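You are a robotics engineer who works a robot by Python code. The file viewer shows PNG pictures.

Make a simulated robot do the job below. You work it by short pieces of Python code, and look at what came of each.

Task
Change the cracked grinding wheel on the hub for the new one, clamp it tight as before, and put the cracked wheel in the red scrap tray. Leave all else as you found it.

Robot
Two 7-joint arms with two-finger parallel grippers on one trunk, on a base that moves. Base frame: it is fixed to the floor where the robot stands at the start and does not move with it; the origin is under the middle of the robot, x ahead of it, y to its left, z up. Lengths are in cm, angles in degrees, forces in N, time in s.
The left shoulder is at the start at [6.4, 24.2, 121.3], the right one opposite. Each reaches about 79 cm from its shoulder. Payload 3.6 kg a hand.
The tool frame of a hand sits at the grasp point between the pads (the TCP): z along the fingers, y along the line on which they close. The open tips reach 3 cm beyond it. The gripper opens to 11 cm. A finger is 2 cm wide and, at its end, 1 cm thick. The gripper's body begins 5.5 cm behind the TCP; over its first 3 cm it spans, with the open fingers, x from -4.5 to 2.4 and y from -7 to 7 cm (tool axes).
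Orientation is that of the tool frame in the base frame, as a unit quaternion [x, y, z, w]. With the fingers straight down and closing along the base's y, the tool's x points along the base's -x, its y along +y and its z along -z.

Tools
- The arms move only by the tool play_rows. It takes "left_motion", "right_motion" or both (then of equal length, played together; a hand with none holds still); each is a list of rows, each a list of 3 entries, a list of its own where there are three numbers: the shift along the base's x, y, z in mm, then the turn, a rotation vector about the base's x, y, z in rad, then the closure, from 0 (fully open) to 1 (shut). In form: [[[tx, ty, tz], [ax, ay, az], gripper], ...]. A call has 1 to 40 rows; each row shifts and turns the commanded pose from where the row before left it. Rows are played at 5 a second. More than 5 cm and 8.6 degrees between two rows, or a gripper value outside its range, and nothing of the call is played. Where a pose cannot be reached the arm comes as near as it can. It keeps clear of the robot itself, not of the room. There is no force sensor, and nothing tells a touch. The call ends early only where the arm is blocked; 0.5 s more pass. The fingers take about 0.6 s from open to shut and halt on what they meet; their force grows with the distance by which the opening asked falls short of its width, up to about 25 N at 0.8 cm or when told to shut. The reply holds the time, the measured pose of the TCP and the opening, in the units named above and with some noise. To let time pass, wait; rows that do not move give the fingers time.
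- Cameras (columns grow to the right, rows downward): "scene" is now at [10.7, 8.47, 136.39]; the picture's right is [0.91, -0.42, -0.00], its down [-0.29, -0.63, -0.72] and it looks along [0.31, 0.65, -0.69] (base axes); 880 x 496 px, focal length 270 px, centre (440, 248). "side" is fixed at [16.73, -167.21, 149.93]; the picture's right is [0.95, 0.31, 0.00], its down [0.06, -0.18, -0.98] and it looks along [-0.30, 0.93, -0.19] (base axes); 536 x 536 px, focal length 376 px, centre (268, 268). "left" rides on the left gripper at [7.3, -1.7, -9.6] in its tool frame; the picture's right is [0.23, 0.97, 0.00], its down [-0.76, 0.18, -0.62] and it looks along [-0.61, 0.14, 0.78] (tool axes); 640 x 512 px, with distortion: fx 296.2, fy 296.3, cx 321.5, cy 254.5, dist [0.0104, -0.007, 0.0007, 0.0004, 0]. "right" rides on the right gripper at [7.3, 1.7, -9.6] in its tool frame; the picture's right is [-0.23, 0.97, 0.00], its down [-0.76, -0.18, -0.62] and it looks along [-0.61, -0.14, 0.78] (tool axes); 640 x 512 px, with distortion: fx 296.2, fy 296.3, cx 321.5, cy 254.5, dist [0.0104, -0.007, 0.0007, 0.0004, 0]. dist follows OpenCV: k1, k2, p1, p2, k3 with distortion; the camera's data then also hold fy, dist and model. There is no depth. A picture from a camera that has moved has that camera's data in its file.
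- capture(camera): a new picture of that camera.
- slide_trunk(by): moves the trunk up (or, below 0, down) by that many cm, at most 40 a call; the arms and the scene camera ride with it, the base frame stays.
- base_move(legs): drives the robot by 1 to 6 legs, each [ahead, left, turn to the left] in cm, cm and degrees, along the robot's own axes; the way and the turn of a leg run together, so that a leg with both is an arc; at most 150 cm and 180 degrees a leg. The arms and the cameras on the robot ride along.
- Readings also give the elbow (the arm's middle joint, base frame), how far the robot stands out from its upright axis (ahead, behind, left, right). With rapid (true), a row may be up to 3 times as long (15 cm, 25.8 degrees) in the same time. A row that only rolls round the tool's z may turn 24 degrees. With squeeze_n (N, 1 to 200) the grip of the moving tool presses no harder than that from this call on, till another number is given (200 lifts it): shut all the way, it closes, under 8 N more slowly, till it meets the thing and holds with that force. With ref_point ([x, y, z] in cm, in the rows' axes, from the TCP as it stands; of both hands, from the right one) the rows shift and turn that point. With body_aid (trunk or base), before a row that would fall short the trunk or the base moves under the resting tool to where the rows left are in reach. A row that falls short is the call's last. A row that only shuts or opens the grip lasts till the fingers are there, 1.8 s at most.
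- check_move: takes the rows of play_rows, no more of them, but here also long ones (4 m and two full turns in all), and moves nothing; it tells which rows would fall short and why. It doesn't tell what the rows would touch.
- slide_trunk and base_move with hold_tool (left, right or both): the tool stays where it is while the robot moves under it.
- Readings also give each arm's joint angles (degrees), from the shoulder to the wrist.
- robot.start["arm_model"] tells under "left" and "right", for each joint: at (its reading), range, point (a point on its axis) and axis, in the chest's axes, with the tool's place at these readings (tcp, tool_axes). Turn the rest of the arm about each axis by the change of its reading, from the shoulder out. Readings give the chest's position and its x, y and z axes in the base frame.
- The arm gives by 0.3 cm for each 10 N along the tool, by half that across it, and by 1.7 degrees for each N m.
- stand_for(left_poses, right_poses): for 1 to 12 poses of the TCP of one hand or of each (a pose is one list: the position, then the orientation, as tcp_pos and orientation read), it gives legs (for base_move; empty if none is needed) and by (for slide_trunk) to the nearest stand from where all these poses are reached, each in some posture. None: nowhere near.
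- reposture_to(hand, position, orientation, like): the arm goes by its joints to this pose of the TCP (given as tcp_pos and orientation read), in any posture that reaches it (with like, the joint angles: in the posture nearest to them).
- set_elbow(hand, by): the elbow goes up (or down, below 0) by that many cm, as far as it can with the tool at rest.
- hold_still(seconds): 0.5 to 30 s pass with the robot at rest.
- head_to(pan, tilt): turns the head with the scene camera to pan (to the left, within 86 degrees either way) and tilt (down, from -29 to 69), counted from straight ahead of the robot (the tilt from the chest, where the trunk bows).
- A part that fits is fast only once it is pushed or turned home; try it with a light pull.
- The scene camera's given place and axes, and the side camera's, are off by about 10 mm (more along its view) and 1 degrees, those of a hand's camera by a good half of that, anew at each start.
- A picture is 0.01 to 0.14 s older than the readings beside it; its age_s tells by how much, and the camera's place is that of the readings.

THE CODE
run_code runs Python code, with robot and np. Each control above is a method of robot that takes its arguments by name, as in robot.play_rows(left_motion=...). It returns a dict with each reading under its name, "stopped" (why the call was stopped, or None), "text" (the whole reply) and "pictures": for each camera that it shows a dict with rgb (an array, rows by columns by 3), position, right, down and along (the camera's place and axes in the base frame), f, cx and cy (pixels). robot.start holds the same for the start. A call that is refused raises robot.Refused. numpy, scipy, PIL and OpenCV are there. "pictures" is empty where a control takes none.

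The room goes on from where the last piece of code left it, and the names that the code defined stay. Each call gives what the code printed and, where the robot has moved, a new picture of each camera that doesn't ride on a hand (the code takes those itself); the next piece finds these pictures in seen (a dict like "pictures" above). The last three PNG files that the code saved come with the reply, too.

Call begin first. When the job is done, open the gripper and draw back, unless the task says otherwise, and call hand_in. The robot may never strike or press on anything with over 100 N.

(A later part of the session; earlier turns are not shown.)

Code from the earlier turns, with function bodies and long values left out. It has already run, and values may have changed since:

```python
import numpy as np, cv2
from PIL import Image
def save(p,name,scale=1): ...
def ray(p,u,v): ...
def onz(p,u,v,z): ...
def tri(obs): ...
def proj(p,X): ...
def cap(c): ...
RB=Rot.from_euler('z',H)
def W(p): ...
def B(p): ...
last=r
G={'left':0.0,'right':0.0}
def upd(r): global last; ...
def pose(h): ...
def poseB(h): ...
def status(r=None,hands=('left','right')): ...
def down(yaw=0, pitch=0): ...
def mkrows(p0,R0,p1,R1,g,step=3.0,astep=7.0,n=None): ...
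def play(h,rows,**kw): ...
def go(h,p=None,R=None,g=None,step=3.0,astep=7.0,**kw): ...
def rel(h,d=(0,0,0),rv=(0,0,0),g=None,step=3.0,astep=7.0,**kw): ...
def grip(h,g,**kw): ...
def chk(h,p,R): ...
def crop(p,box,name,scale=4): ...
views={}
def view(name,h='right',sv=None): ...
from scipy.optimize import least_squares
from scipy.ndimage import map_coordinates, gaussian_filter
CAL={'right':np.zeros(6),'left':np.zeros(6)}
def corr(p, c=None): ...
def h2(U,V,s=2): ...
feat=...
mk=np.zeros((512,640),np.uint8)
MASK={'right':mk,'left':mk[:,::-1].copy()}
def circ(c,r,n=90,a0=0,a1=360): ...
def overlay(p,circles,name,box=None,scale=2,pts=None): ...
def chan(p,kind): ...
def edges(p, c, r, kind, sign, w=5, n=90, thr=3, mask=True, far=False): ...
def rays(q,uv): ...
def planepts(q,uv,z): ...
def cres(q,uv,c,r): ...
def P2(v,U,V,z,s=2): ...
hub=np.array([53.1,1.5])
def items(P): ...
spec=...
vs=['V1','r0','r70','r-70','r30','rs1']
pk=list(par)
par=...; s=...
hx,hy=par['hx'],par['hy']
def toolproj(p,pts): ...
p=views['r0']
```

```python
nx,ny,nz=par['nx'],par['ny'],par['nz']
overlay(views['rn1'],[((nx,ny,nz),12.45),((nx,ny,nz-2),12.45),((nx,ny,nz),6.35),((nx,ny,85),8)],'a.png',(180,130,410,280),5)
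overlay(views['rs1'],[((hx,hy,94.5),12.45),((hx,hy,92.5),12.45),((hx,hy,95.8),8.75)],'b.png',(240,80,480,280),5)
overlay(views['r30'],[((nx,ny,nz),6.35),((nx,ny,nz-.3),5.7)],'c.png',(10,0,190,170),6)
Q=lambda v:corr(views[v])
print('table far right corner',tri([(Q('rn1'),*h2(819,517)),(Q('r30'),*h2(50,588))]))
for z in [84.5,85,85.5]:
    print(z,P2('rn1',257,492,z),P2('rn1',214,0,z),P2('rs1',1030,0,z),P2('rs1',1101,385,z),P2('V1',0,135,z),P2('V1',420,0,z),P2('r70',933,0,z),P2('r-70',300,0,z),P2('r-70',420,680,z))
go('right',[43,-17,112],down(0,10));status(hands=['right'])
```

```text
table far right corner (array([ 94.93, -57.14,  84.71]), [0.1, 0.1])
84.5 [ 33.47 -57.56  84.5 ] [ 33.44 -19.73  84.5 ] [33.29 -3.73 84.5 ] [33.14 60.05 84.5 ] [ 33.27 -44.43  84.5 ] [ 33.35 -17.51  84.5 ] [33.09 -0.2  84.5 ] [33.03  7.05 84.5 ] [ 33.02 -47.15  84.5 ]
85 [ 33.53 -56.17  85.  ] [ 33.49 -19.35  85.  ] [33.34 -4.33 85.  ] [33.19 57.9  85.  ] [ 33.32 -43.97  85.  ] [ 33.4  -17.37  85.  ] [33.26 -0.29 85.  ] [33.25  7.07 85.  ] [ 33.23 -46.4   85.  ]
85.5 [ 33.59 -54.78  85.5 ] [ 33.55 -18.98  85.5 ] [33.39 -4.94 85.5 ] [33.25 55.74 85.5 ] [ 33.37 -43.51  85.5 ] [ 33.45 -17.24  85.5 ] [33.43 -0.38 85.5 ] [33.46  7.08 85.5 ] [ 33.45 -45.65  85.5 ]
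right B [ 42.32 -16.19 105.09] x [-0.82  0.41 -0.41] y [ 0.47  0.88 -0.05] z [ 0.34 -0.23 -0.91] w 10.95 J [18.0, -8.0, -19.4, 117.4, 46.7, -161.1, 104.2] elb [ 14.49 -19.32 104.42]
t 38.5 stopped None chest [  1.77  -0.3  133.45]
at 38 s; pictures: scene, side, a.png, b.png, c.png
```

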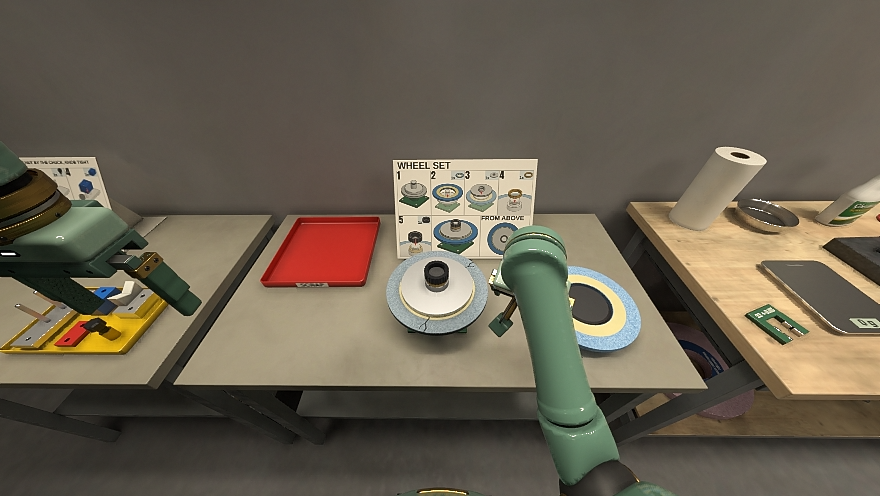

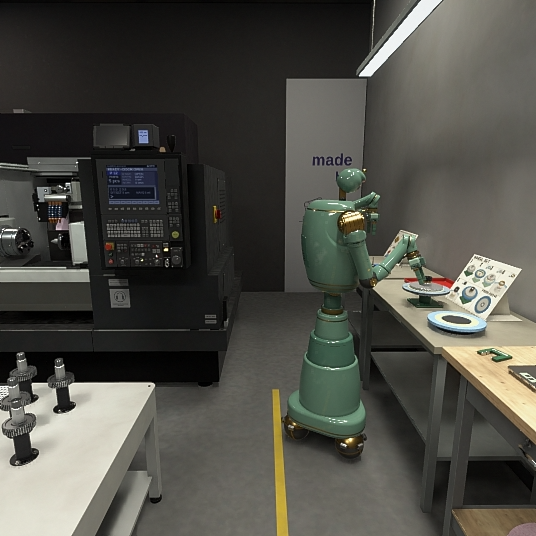

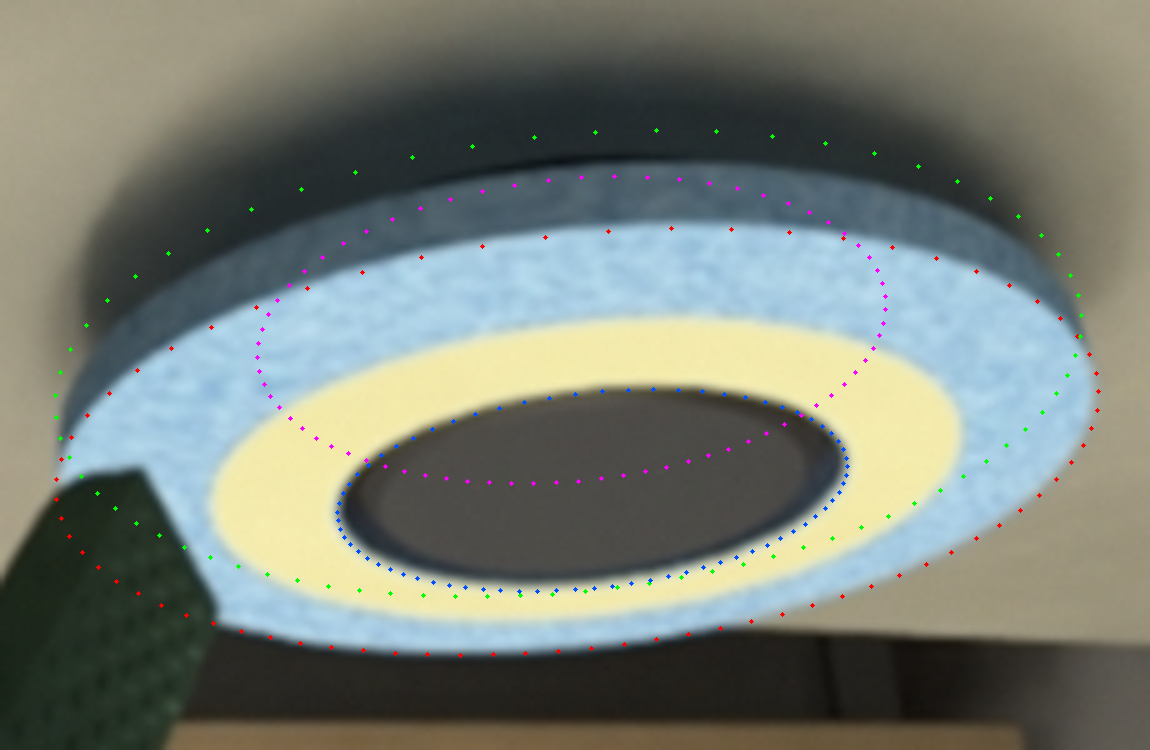

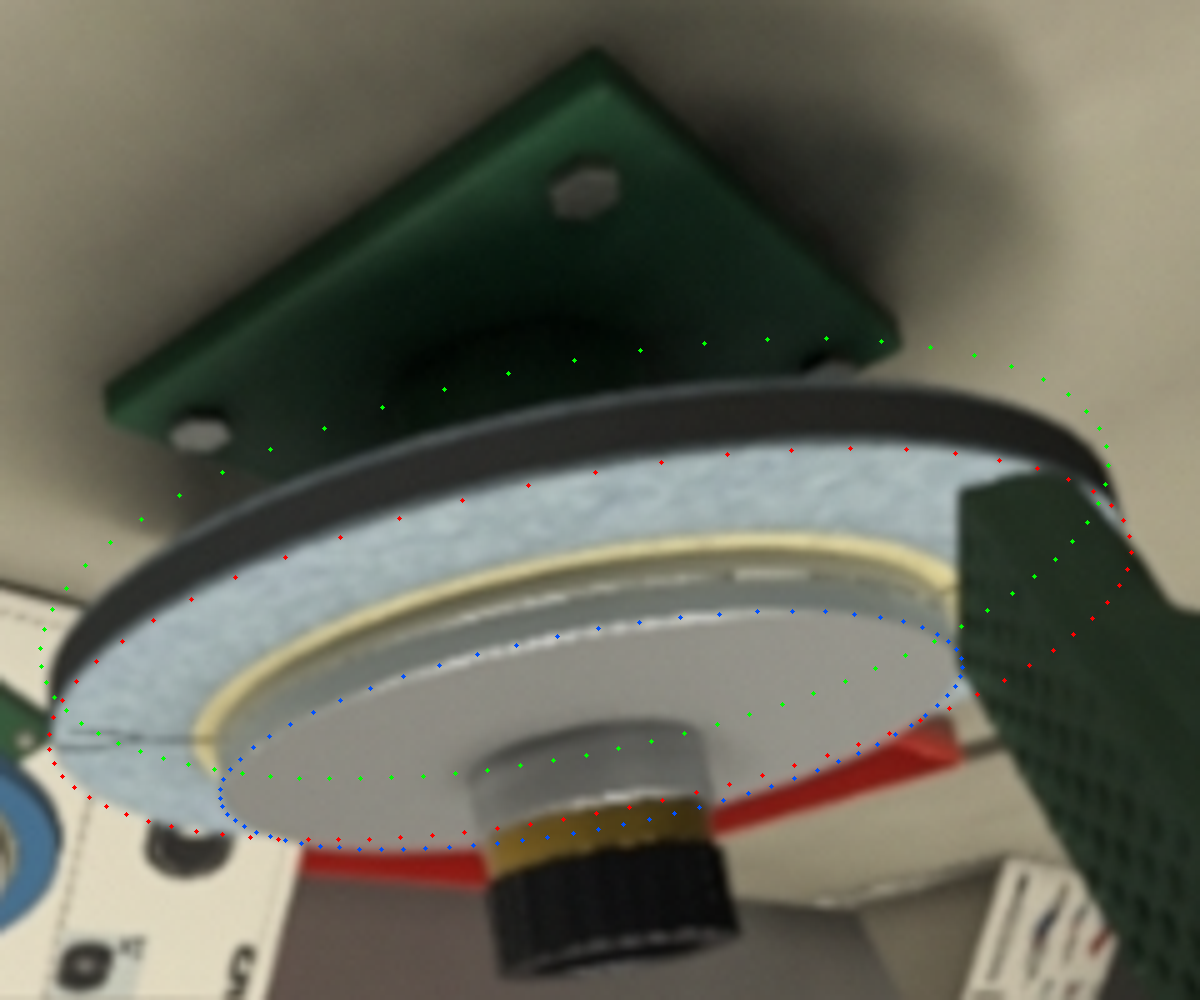

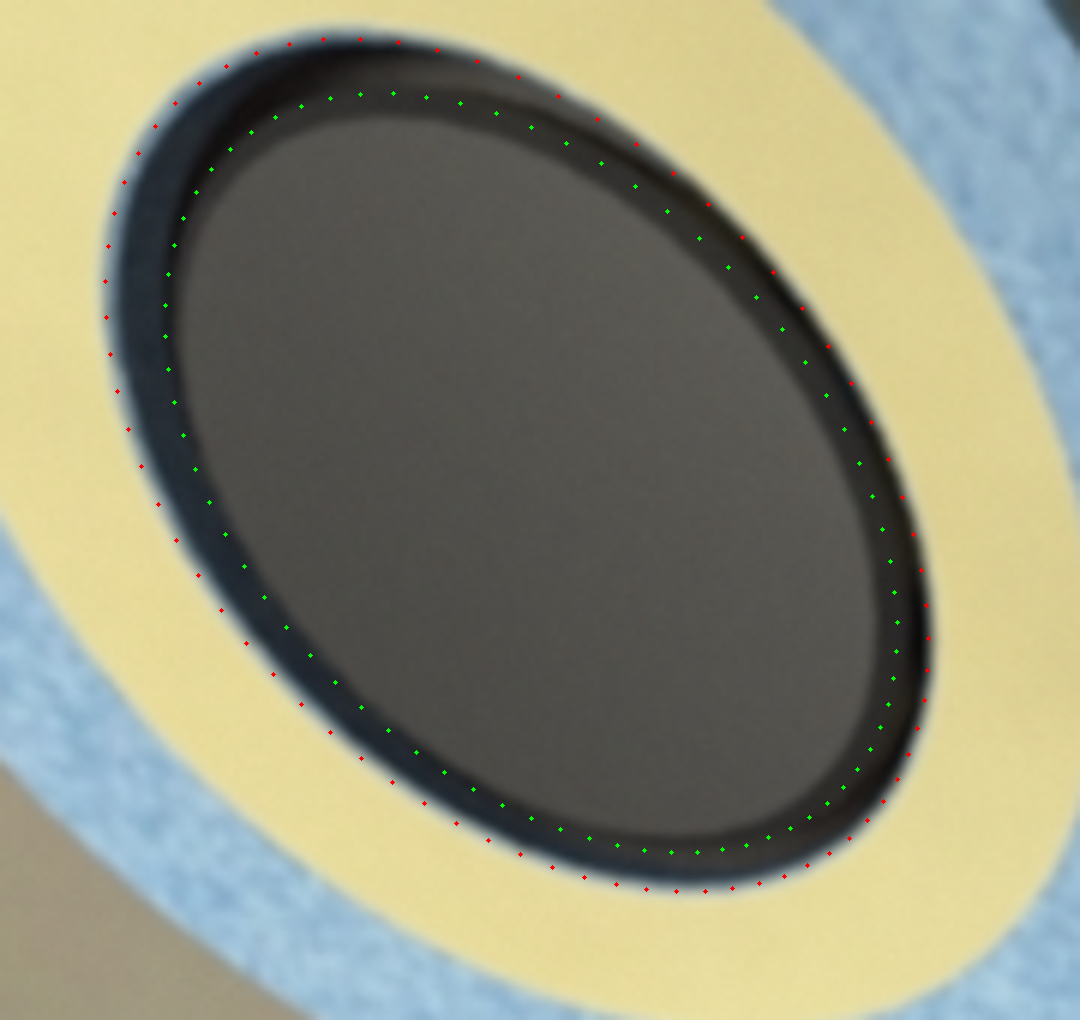

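```python
print(last['text'])
def extra(r):
    keys=('time_s','left_','right_','trunk travel','robot x','stands out','chest ','head pan')
    t=[l for l in r['text'].split('\n') if not l.startswith(keys)]
    if t: print('  >>',' | '.join(t))
def play(h,rows,**kw):
    r=None
    for i in range(0,len(rows),40):
        r=upd(robot.play_rows(**{h+'_motion':rows[i:i+40]},**kw)); extra(r)
        G[h]=rows[min(i+39,len(rows)-1)][2]
        if r['stopped']: print('STOPPED',r['stopped']); break
    return r
r=upd(robot.set_elbow(hand='right',by=30));extra(r);status(hands=['right'])
```

```text
time_s: 38.5
left_tcp_pos: [4.84, 80.59, 124.03]
left_orientation: [-0.155, 0.988, 0.0, 0.0]
left_grip_width: 11.0
left_joint angles: [73.7, 83.1, -47.9, 132.5, 157.8, -139.2, 104.4]
left_elbow: [-19.37, 93.32, 133.43]
right_tcp_pos: [32.99, 35.58, 105.09]
right_orientation: [0.079, 0.974, -0.044, 0.207]
right_grip_width: 10.95
right_joint angles: [18.0, -8.0, -19.4, 117.4, 46.7, -161.1, 104.2]
right_elbow: [7.47, 24.05, 104.42]
right hand out of reach, approached as far as the arm can: row 4 (row 4: the arm would meet the robot's body; short by 0.8 cm and 3.0 degrees)
right joints allow a turn about the tool's z of: [0.0, -280.0]
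trunk travel left (down, up): [-44.8, 31.5]
robot x, y, heading: [-12.26, 37.98, 17.9]
stands out: [47.1, 29.3, 61.8, 30.2]
chest position: [-10.48, 38.24, 133.45]
chest axes: [[0.9512, 0.3047, -0.0481], [-0.3051, 0.9523, -0.0002], [0.0457, 0.0149, 0.9988]]
head pan, tilt: [0.0, 45.0]
  >> right hand out of reach, approached as far as the arm can: row 1
right B [ 42.32 -16.2  105.08] x [-0.82  0.41 -0.41] y [ 0.47  0.88 -0.05] z [ 0.34 -0.24 -0.91] w 10.95 J [18.0, -8.0, -19.5, 117.3, 46.6, -161.1, 104.3] elb [ 14.49 -19.32 104.42]
t 39.0 stopped None chest [  1.78  -0.3  133.45]
at 39 s; pictures: scene, side
```

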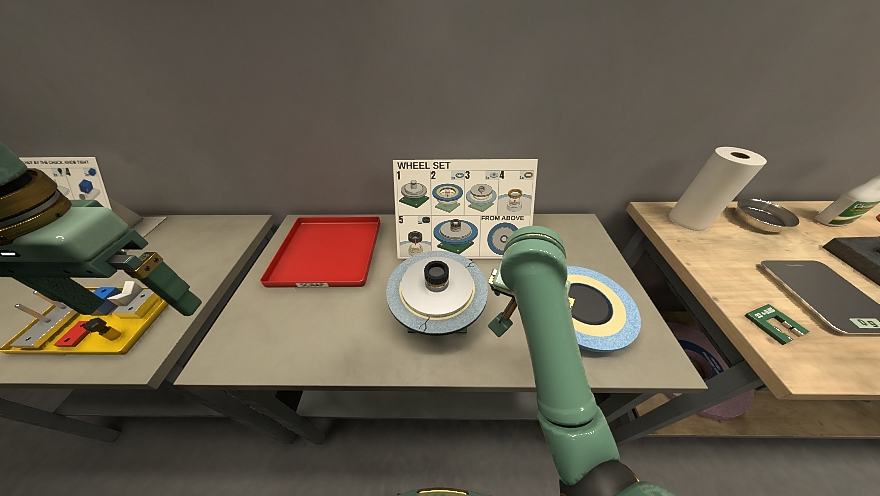

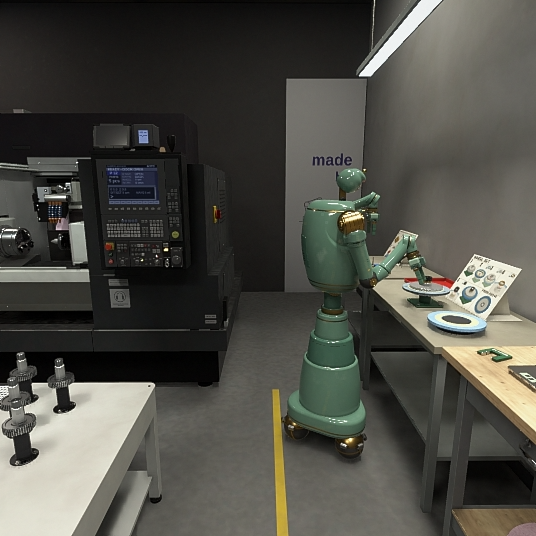

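```python
def repo(h,p,R,like=None):
    kw={} if like is None else {'like':list(like)}
    r=upd(robot.reposture_to(hand=h,position=list(map(float,W(p))),orientation=list(map(float,(RB*R).as_quat())),**kw));extra(r);return r
r=upd(robot.slide_trunk(by=12));extra(r);status(hands=['right'])
repo('right',[45,-12,128],down(0),[113.8, 20.7, -114.4, 96.5, 133.4, -85.8, 93.5]);status(hands=['right'])
r=upd(robot.slide_trunk(by=-12));extra(r);status()
```

```text
right B [ 42.43 -16.42 117.22] x [-0.82  0.41 -0.41] y [ 0.47  0.88 -0.05] z [ 0.34 -0.24 -0.91] w 10.95 J [18.1, -7.9, -18.6, 114.6, 45.1, -158.4, 102.0] elb [ 14.29 -19.35 116.92]
t 41.0 stopped None chest [  0.53  -0.24 145.34]
right B [ 44.99 -11.99 127.95] x [-1. -0.  0.] y [-0.  1.  0.] z [-0.  0. -1.] w 10.95 J [111.0, 25.9, -114.8, 96.5, 132.7, -87.1, 89.1] elb [ 30.27 -35.89 154.67]
t 44.9 stopped None chest [  0.43  -0.21 145.6 ]
left B [ 29.26  35.31 124.12] x [-1.  0. -0.] y [ 0.  1. -0.] z [ 0. -0. -1.] w 11.0 J [80.6, 83.9, -56.0, 132.8, 155.6, -136.1, 101.9] elb [  9.58  54.59 133.83]
right B [ 44.96 -11.96 116.15] x [-1.  0.  0.] y [0. 1. 0.] z [-0.  0. -1.] w 10.95 J [111.5, 27.6, -111.9, 99.7, 131.2, -89.4, 93.2] elb [ 31.61 -36.71 141.88]
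t 47.0 stopped None chest [  1.77  -0.21 133.74]
at 47 s; pictures: scene, side
```

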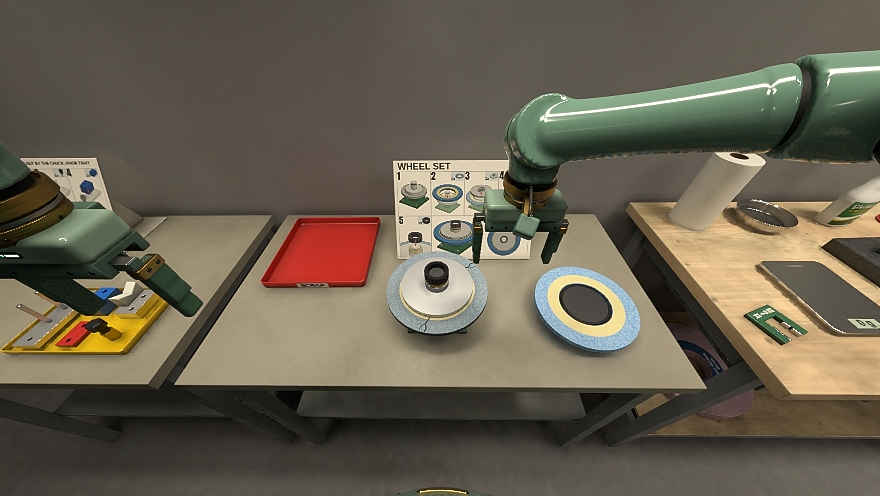

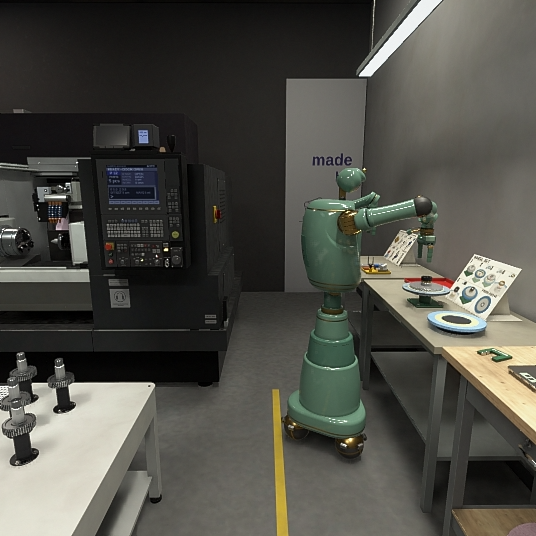

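```python
go('right',[42,-30,116],down(0));status(hands=['right'])
go('left',[48,30,116],down(0));status(hands=['left']);view('l1','left')
go('left',[60,38,116],down(-20));status(hands=['left']);view('l2','left',sv='a.png')
go('left',[53.1,1.5,112],down(0));status(hands=['left']);view('l0','left',sv='b.png')
go('left',[53.1,1.5,112],down(-80));status(hands=['left']);view('l-80','left')
go('left',[53.1,1.5,112],down(60));status(hands=['left']);view('l60','left')
go('left',[52,10,114],down(0));view('l3','left')
go('left',[48,20,112],down(-45,10));
go('left',[46,17,104],down(-60,35));status(hands=['left']);view('ls1','left',sv='c.png')
```

```text
>> right joints allow a turn about the tool's z of: [100.0, -290.0]
right B [ 41.97 -30.02 115.95] x [-1.   -0.01  0.  ] y [-0.01  1.    0.  ] z [-0.  0. -1.] w 10.95 J [114.6, 58.6, -115.1, 111.0, 127.6, -96.2, 77.8] elb [ 21.12 -49.81 139.32]
t 49.5 stopped None chest [  1.79  -0.28 133.75]
  >> left joints allow a turn about the tool's z of: [280.0, -90.0]
left B [ 48.01  30.05 115.68] x [-1.  0.  0.] y [0. 1. 0.] z [ 0.  0. -1.] w 11.0 J [72.5, 49.7, -58.4, 95.7, 129.3, -135.9, 91.7] elb [ 25.1   45.93 127.03]
t 51.7 stopped None chest [  1.77  -0.2  133.33]
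  >> left joints allow a turn about the tool's z of: [210.0, -140.0]
left B [ 59.79  37.76 116.11] x [-0.94  0.34  0.  ] y [ 0.34  0.94 -0.  ] z [-0.  0. -1.] w 11.0 J [78.3, 29.5, -42.8, 44.8, 102.6, -136.3, 35.6] elb [ 31.65  37.72 128.63]
t 53.8 stopped None chest [  1.69  -0.31 133.51]
  >> left joints allow a turn about the tool's z of: [280.0, -80.0]
left B [ 53.31   1.39 112.07] x [-1.  0.  0.] y [ 0.  1. -0.] z [-0. -0. -1.] w 11.0 J [75.7, 2.5, -62.6, 62.8, 109.8, -131.2, 100.3] elb [ 33.98  22.6  125.32]
t 57.4 stopped None chest [  1.78  -0.44 133.34]
  >> left joints allow a turn about the tool's z of: [200.0, -160.0]
left B [ 53.1    1.59 111.91] x [-0.17  0.99 -0.  ] y [0.99 0.17 0.  ] z [ 0. -0. -1.] w 11.0 J [69.7, -0.6, -51.9, 64.2, 105.5, -141.9, 24.9] elb [ 33.39  21.22 122.85]
t 60.6 stopped None chest [  1.86  -0.24 133.53]
  >> left joints allow a turn about the tool's z of: [340.0, -20.0]
left B [ 52.87   1.65 111.89] x [-0.51 -0.86  0.  ] y [-0.86  0.51  0.  ] z [-0.  0. -1.] w 11.0 J [79.8, 4.6, -71.1, 63.9, 113.9, -124.5, 158.8] elb [ 34.64  23.42 127.06]
t 66.2 stopped None chest [  1.83  -0.31 133.3 ]
  >> left joints allow a turn about the tool's z of: [290.0, -110.0]
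  >> left joints allow a turn about the tool's z of: [240.0, -130.0]
  >> left joints allow a turn about the tool's z of: [170.0, -160.0]
left B [ 46.03  17.19 104.17] x [-0.41  0.71 -0.58] y [ 0.87  0.5  -0.  ] z [ 0.29 -0.5  -0.82] w 11.0 J [22.6, 25.3, -15.3, 110.0, 87.9, -109.0, 5.7] elb [ 15.91  36.24 107.55]
t 72.7 stopped None chest [  1.87  -0.36 133.5 ]
at 73 s; pictures: scene, side, a.png, b.png, c.png
```

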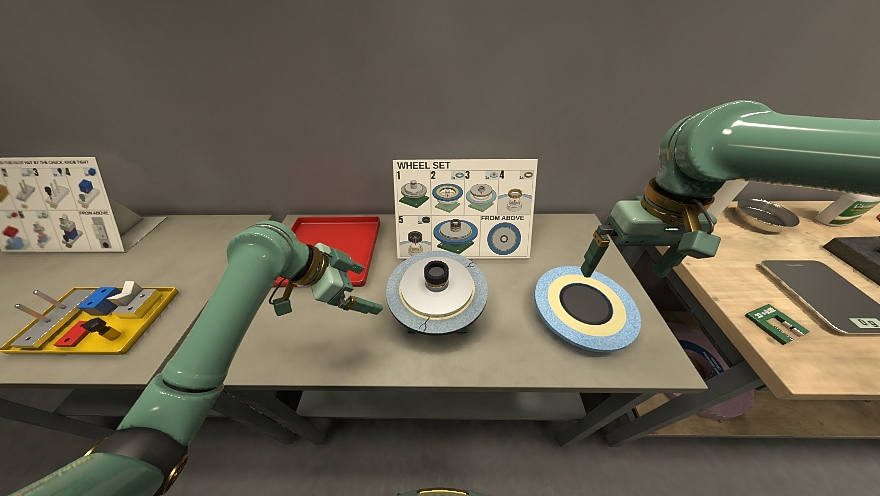

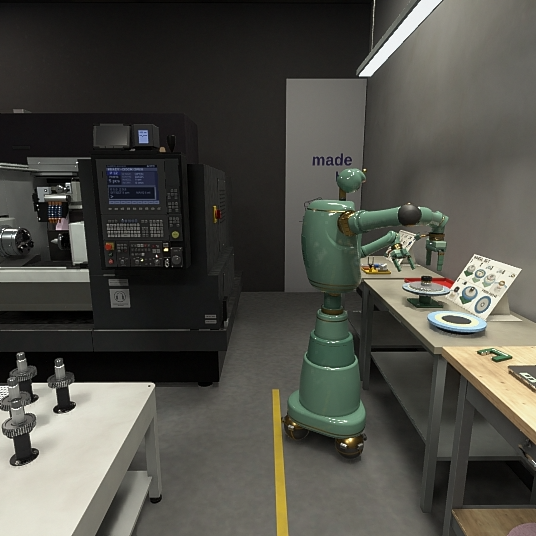

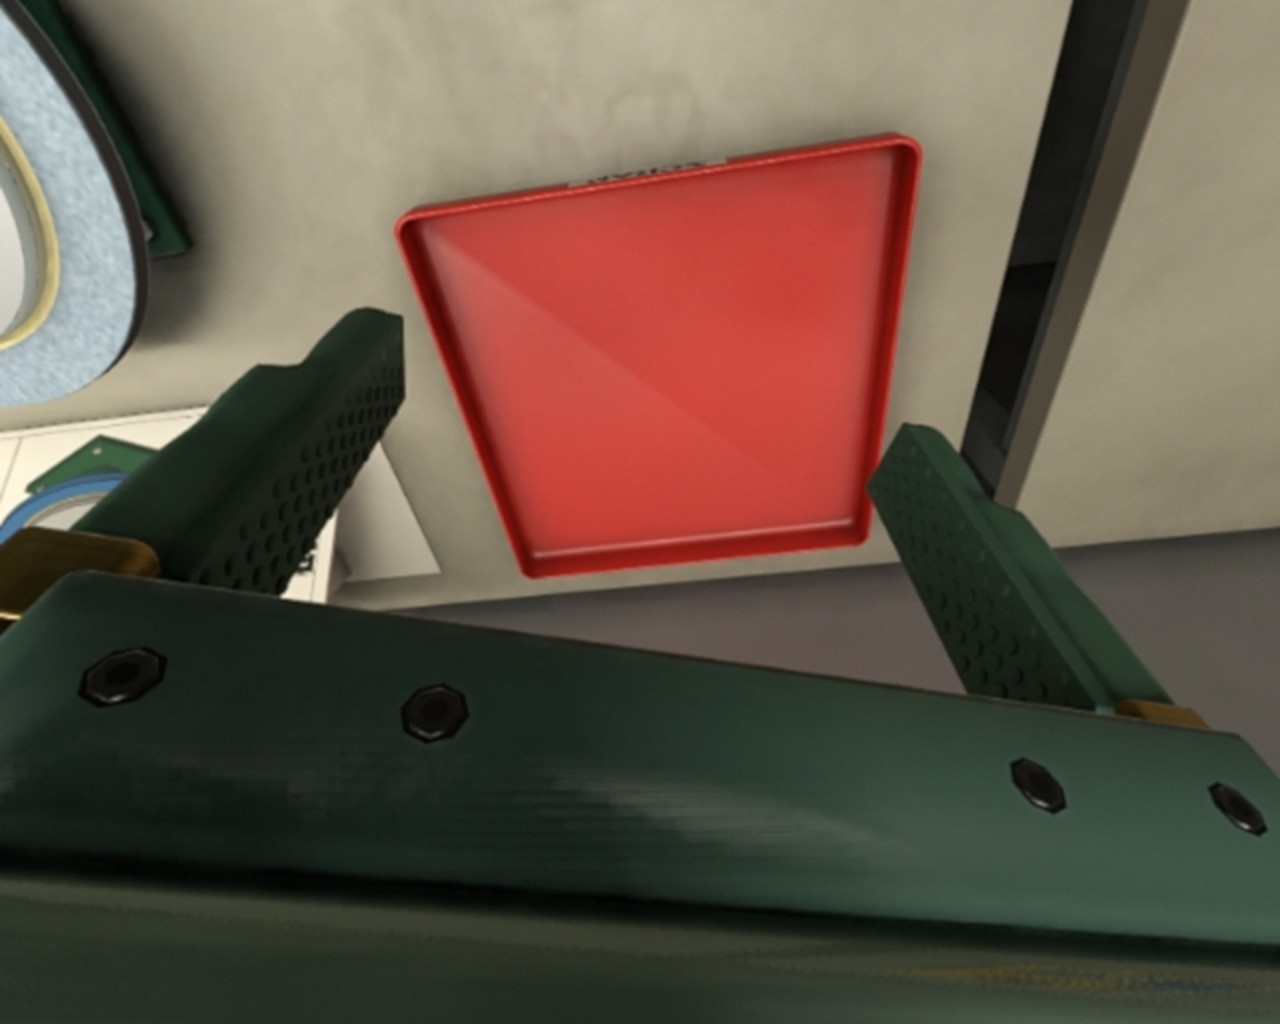

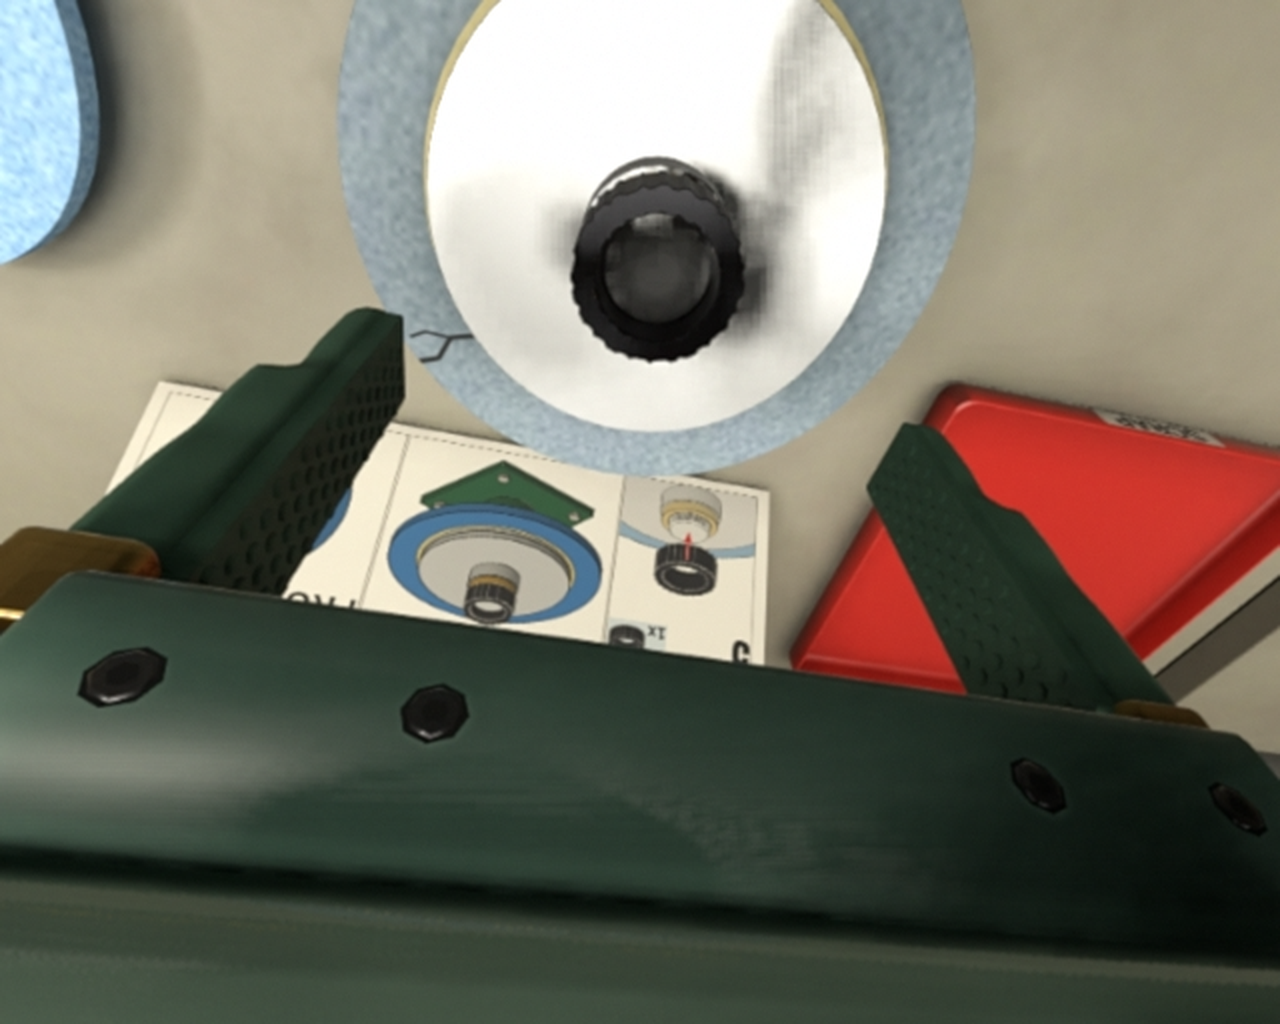

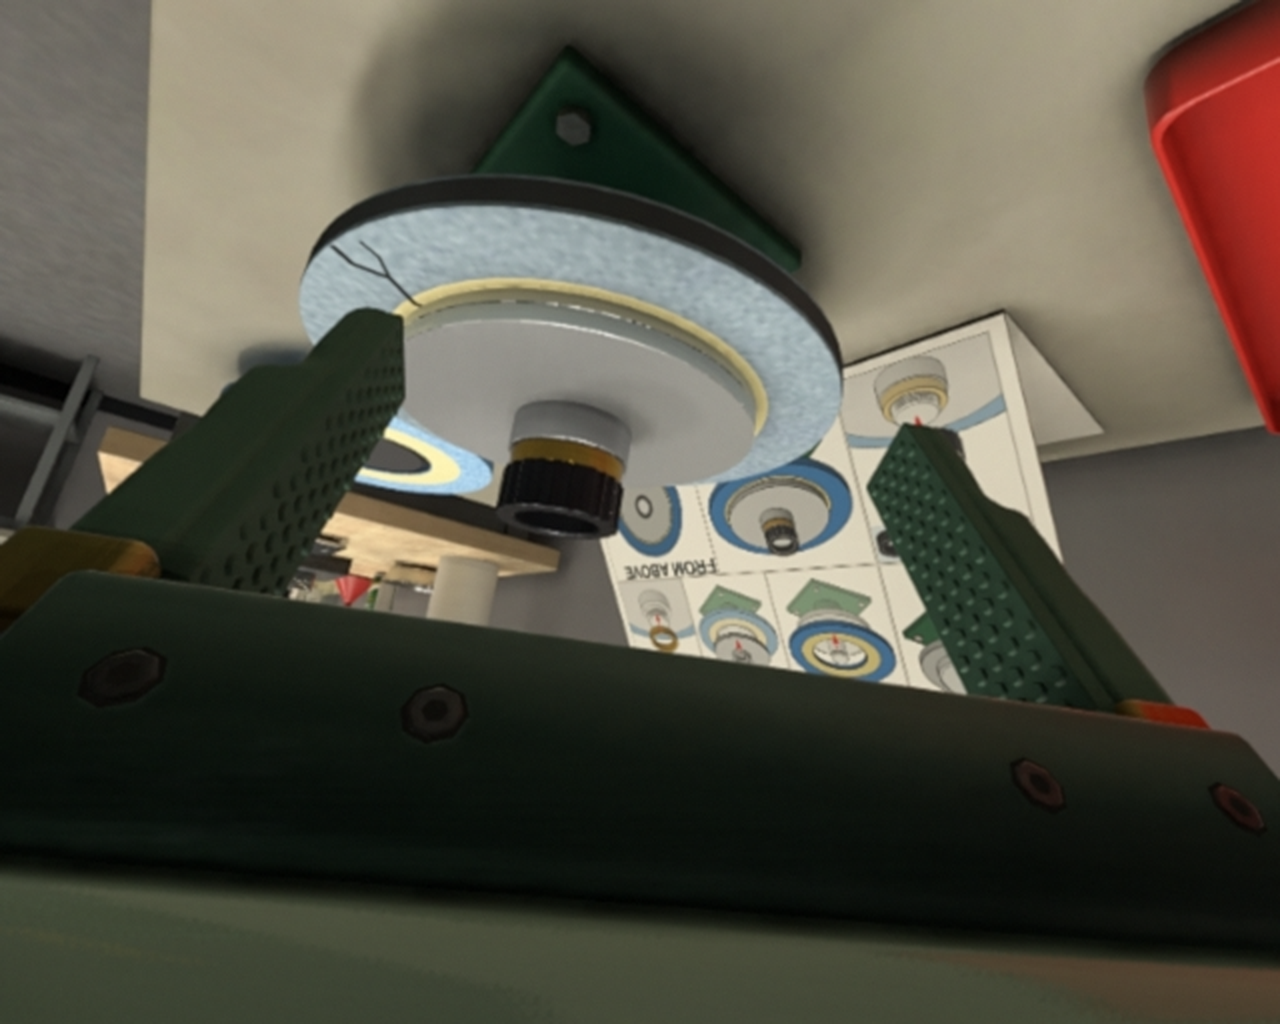

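```python
ml=np.zeros((512,640),np.uint8)
for poly in [[(345,303),(410,308),(412,402),(285,600),(0,640),(0,525),(70,520),(250,358),(295,355)],[(900,417),(942,422),(990,495),(1030,510),(1215,715),(965,700),(860,490)],[(0,560),(1280,730),(1280,1024),(0,1024)]]:
    cv2.fillPoly(ml,[(np.array(poly)/2).astype(np.int32)],1)
MASK['left']=ml
vsL=['l1','l2','l0','l-80','l60','l3','ls1']
featL={'A':{'ls1':(387,274)},'Bc':{'l0':(449,340)}}
XA,_=tri([(corr(views[v]),*h2(*uv)) for v,uv in feat['A'].items()]);XB,_=tri([(corr(views[v]),*h2(*uv)) for v,uv in feat['Bc'].items()])
XF={'A':XA,'Bc':XB};print(XF)
for it,w in enumerate([10,5,2.5]):
    I=items(par);E=[]
    for v in vsL:
        for k,(kind,sg,far) in spec.items():
            if k not in('w','b'): continue
            e=edges(views[v],np.array(I[k][0]),I[k][1],kind,sg,w=w,far=far and v not in('l0','l-80','l60'))
            if len(e)>4:E.append((v,k,e))
    def res(x):
        c=x[:6];dv=x[6:].reshape(-1,6)
        out=[c[:3]/0.5,c[3:]/0.01,(dv[:,:3]/0.04).ravel(),(dv[:,3:]/0.0015).ravel()]
        Q={v:corr(views[v],c+dv[i]) for i,v in enumerate(vsL)}
        for v,k,e in E: out.append(cres(Q[v],e,np.array(I[k][0]),I[k][1])/1.0)
        for k in featL:
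            for v,uv in featL[k].items(): out.append((proj(Q[v],XF[k])[0]-h2(*uv))/0.7)
        return np.concatenate(out)
    s=least_squares(res,np.concatenate([CAL['left'],np.zeros(6*len(vsL))]),loss='soft_l1',max_nfev=30)
    CAL['left']=s.x[:6];print(s.x[:3],np.degrees(s.x[3:6]),np.sqrt(np.mean(s.fun**2)),len(s.fun))
print(toolproj(views['l0'],[[1,5.5,3],[-1,5.5,3],[1,-5.5,3],[-1,-5.5,3]])*2+.5)
overlay(views['ls1'],[((hx,hy,95.8),2.8),((hx,hy,97.6),2.8),((hx,hy,98.65),2.65),((hx,hy,100.7),2.8)],'a.png',(230,180,340,290),9)
overlay(views['l0'],[((hx,hy,100.7),2.8),((hx,hy,100.7),2.0),((hx,hy,99.4),1.8),((hx,hy,95.8),8.75)],'b.png',(200,0,460,240),4)
for z in [86.5,87,87.5]:
    print(z,[P2('l2',U,V,z) for U,V in [(392,218),(922,139),(868,544),(522,580)]],P2('l0',950,385,z),P2('ls1',1150,125,z))
save(views['l1'],'c.png',2)
```

```text
{'A': array([42.87,  3.94, 94.36]), 'Bc': array([59.59, -6.71, 94.52])}
[-0.55  0.22  1.25] [-0.07  0.45  0.29] 1.540524675318716 617
[-0.49 -0.    1.18] [-0.48  0.38  0.15] 0.9668277921351267 677
[-0.44 -0.1   1.14] [-0.68  0.29  0.11] 0.6345688959953848 634
[[907.11 434.6 ]
 [866.84 501.53]
 [409.76 330.32]
 [411.2  415.28]]
86.5 [array([60.04, 22.59, 86.5 ]), array([59.57, 53.11, 86.5 ]), array([90.18, 53.9 , 86.5 ]), array([90.92, 22.77, 86.5 ])] [59.57 22.41 86.5 ] [61.18 22.86 86.5 ]
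87 [array([59.94, 22.79, 87.  ]), array([59.49, 52.91, 87.  ]), array([89.69, 53.7 , 87.  ]), array([90.42, 22.97, 87.  ])] [59.38 22.08 87.  ] [60.65 22.92 87.  ]
87.5 [array([59.85, 22.99, 87.5 ]), array([59.4 , 52.72, 87.5 ]), array([89.21, 53.49, 87.5 ]), array([89.92, 23.17, 87.5 ])] [59.2  21.75 87.5 ] [60.13 22.97 87.5 ]
at 73 s; pictures: a.png, b.png, c.png
```

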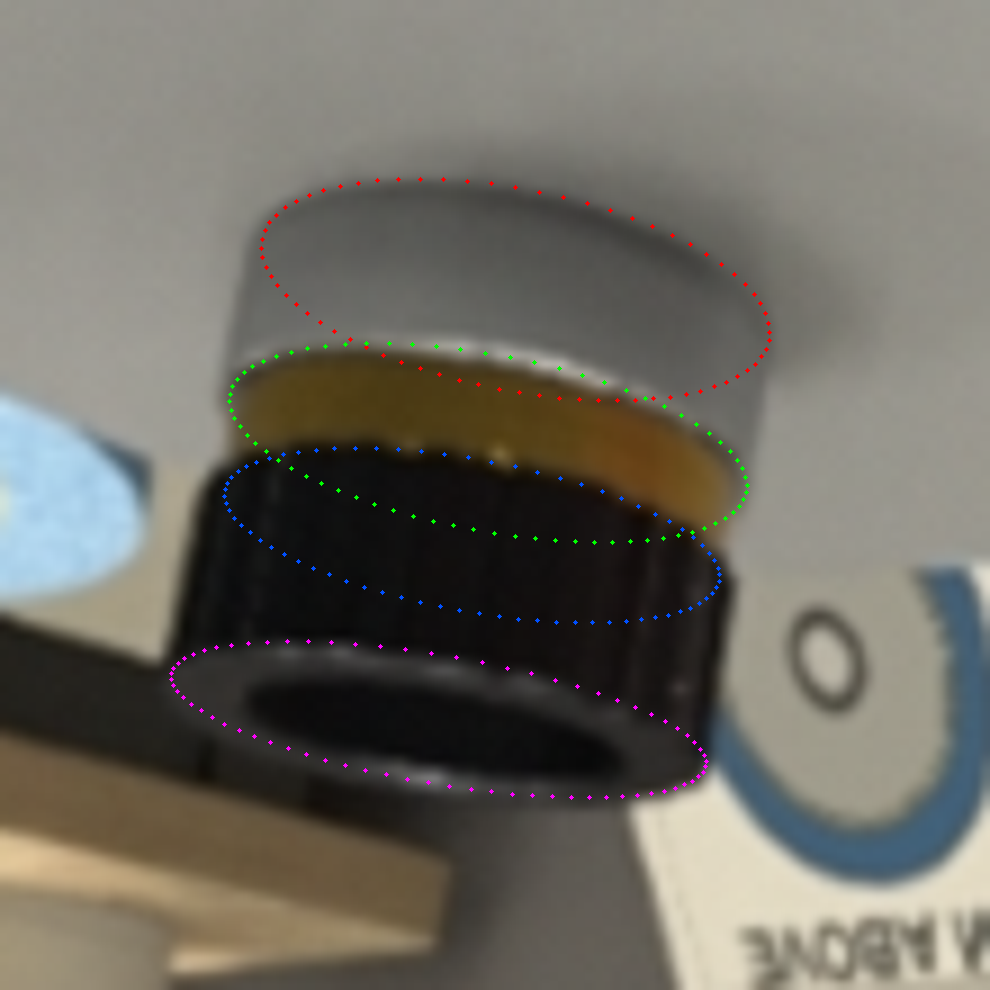

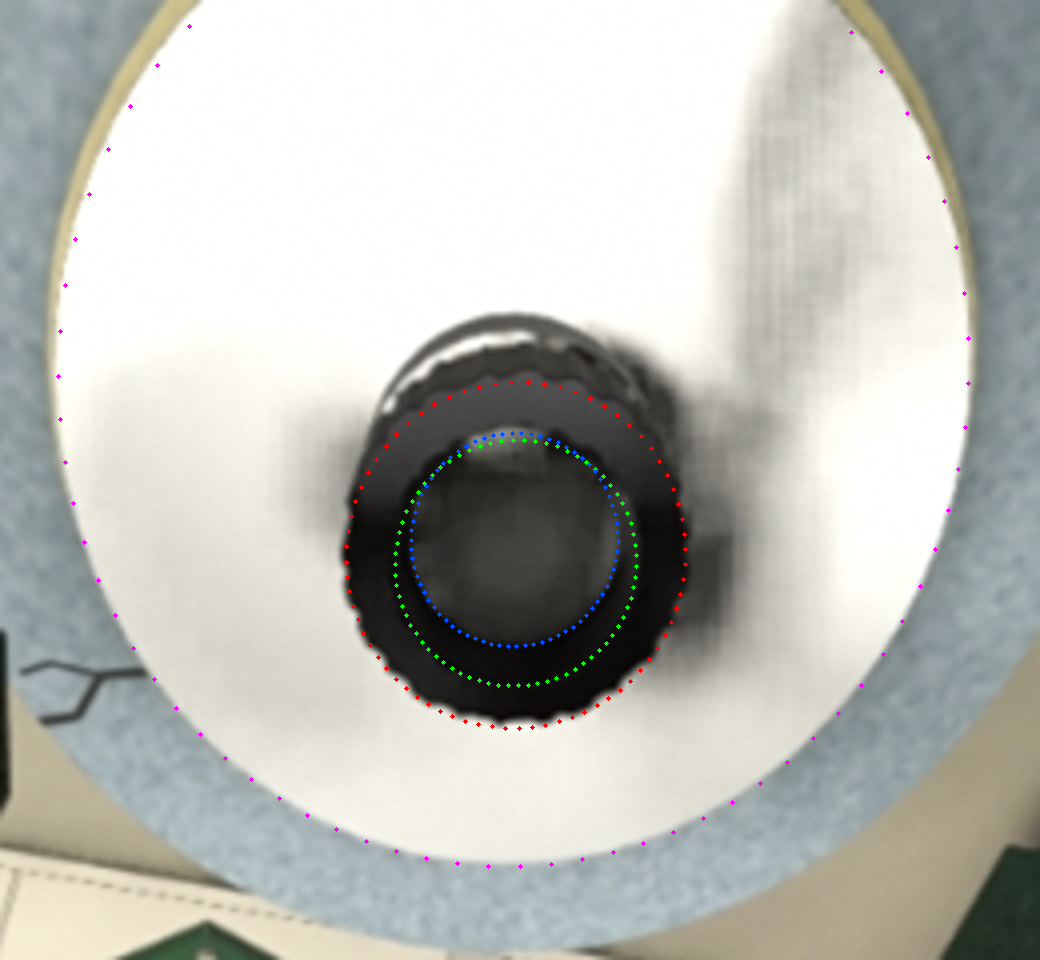

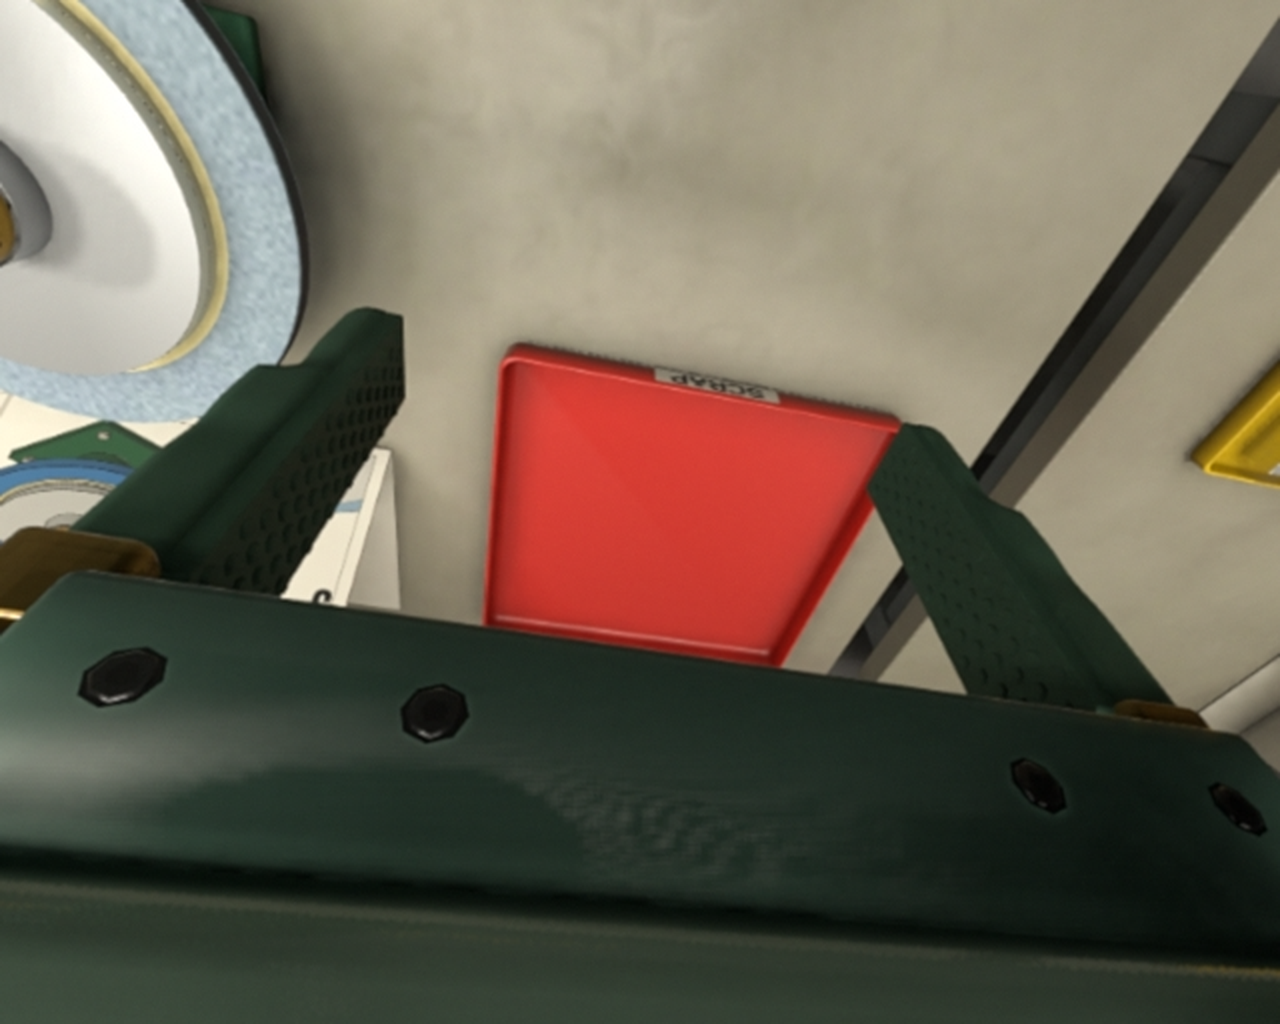

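```python
def extra(r):
    keys=('time_s','left_','right_','trunk travel','robot x','stands out','chest ','head pan','left joints allow','right joints allow')
    t=[l for l in r['text'].split('\n') if not l.startswith(keys)]
    if t: print('  >>',' | '.join(t))
def fine(h,p,R,tol=0.06,n=3,**kw):
    go(h,p,R,**kw)
    for i in range(n):
        p0,R0=poseB(h); e=np.linalg.norm(p0-p); a=np.degrees((R*R0.inv()).magnitude())
        if e<tol and a<0.3: break
        if e>1.0: print('fine: large error',e); break
        go(h,p,R); print('   corr',np.array(p)-p0,'->',np.array(p)-poseB(h)[0])
HUB=np.array([53.1,1.53])
go('right',[*HUB,110],down(-70),g=0.25)
fine('right',[*HUB,105],down(-70));status(hands=['right'])
fine('right',[*HUB,101.9],down(-70),step=1.0);status(hands=['right'])
view('n0','right',sv='a.png');p=view('n0l','left');crop(p,(180,130,400,330),'b.png',5)
```

```text
corr [ 0.05 -0.25 -0.02] -> [-0.12  0.    0.08]
   corr [-0.12  0.    0.08] -> [-0.    0.09 -0.02]
   corr [-0.    0.09 -0.02] -> [ 0.    0.1  -0.07]
right B [ 53.1    1.43 105.07] x [-0.35  0.94 -0.  ] y [0.94 0.35 0.01] z [ 0.01  0.   -1.  ] w 8.31 J [96.3, -5.8, -120.4, 53.3, 135.0, -80.3, 146.2] elb [ 34.43 -18.85 134.17]
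t 78.8 stopped None chest [  1.89  -0.34 133.5 ]
   corr [ 0.    0.05 -0.03] -> [-0.04 -0.1   0.02]
   corr [-0.04 -0.1   0.02] -> [ 0.05  0.15 -0.01]
   corr [ 0.05  0.15 -0.01] -> [-0.1 -0.2 -0.1]
right B [ 53.2    1.73 102.  ] x [-0.34  0.94  0.  ] y [ 0.94  0.34 -0.01] z [-0.01 -0.   -1.  ] w 8.31 J [91.4, -7.9, -120.5, 47.3, 133.6, -79.8, 144.0] elb [ 34.43 -17.62 131.19]
t 81.7 stopped None chest [  1.9   -0.33 133.5 ]
at 83 s; pictures: scene, side, a.png, b.png
```

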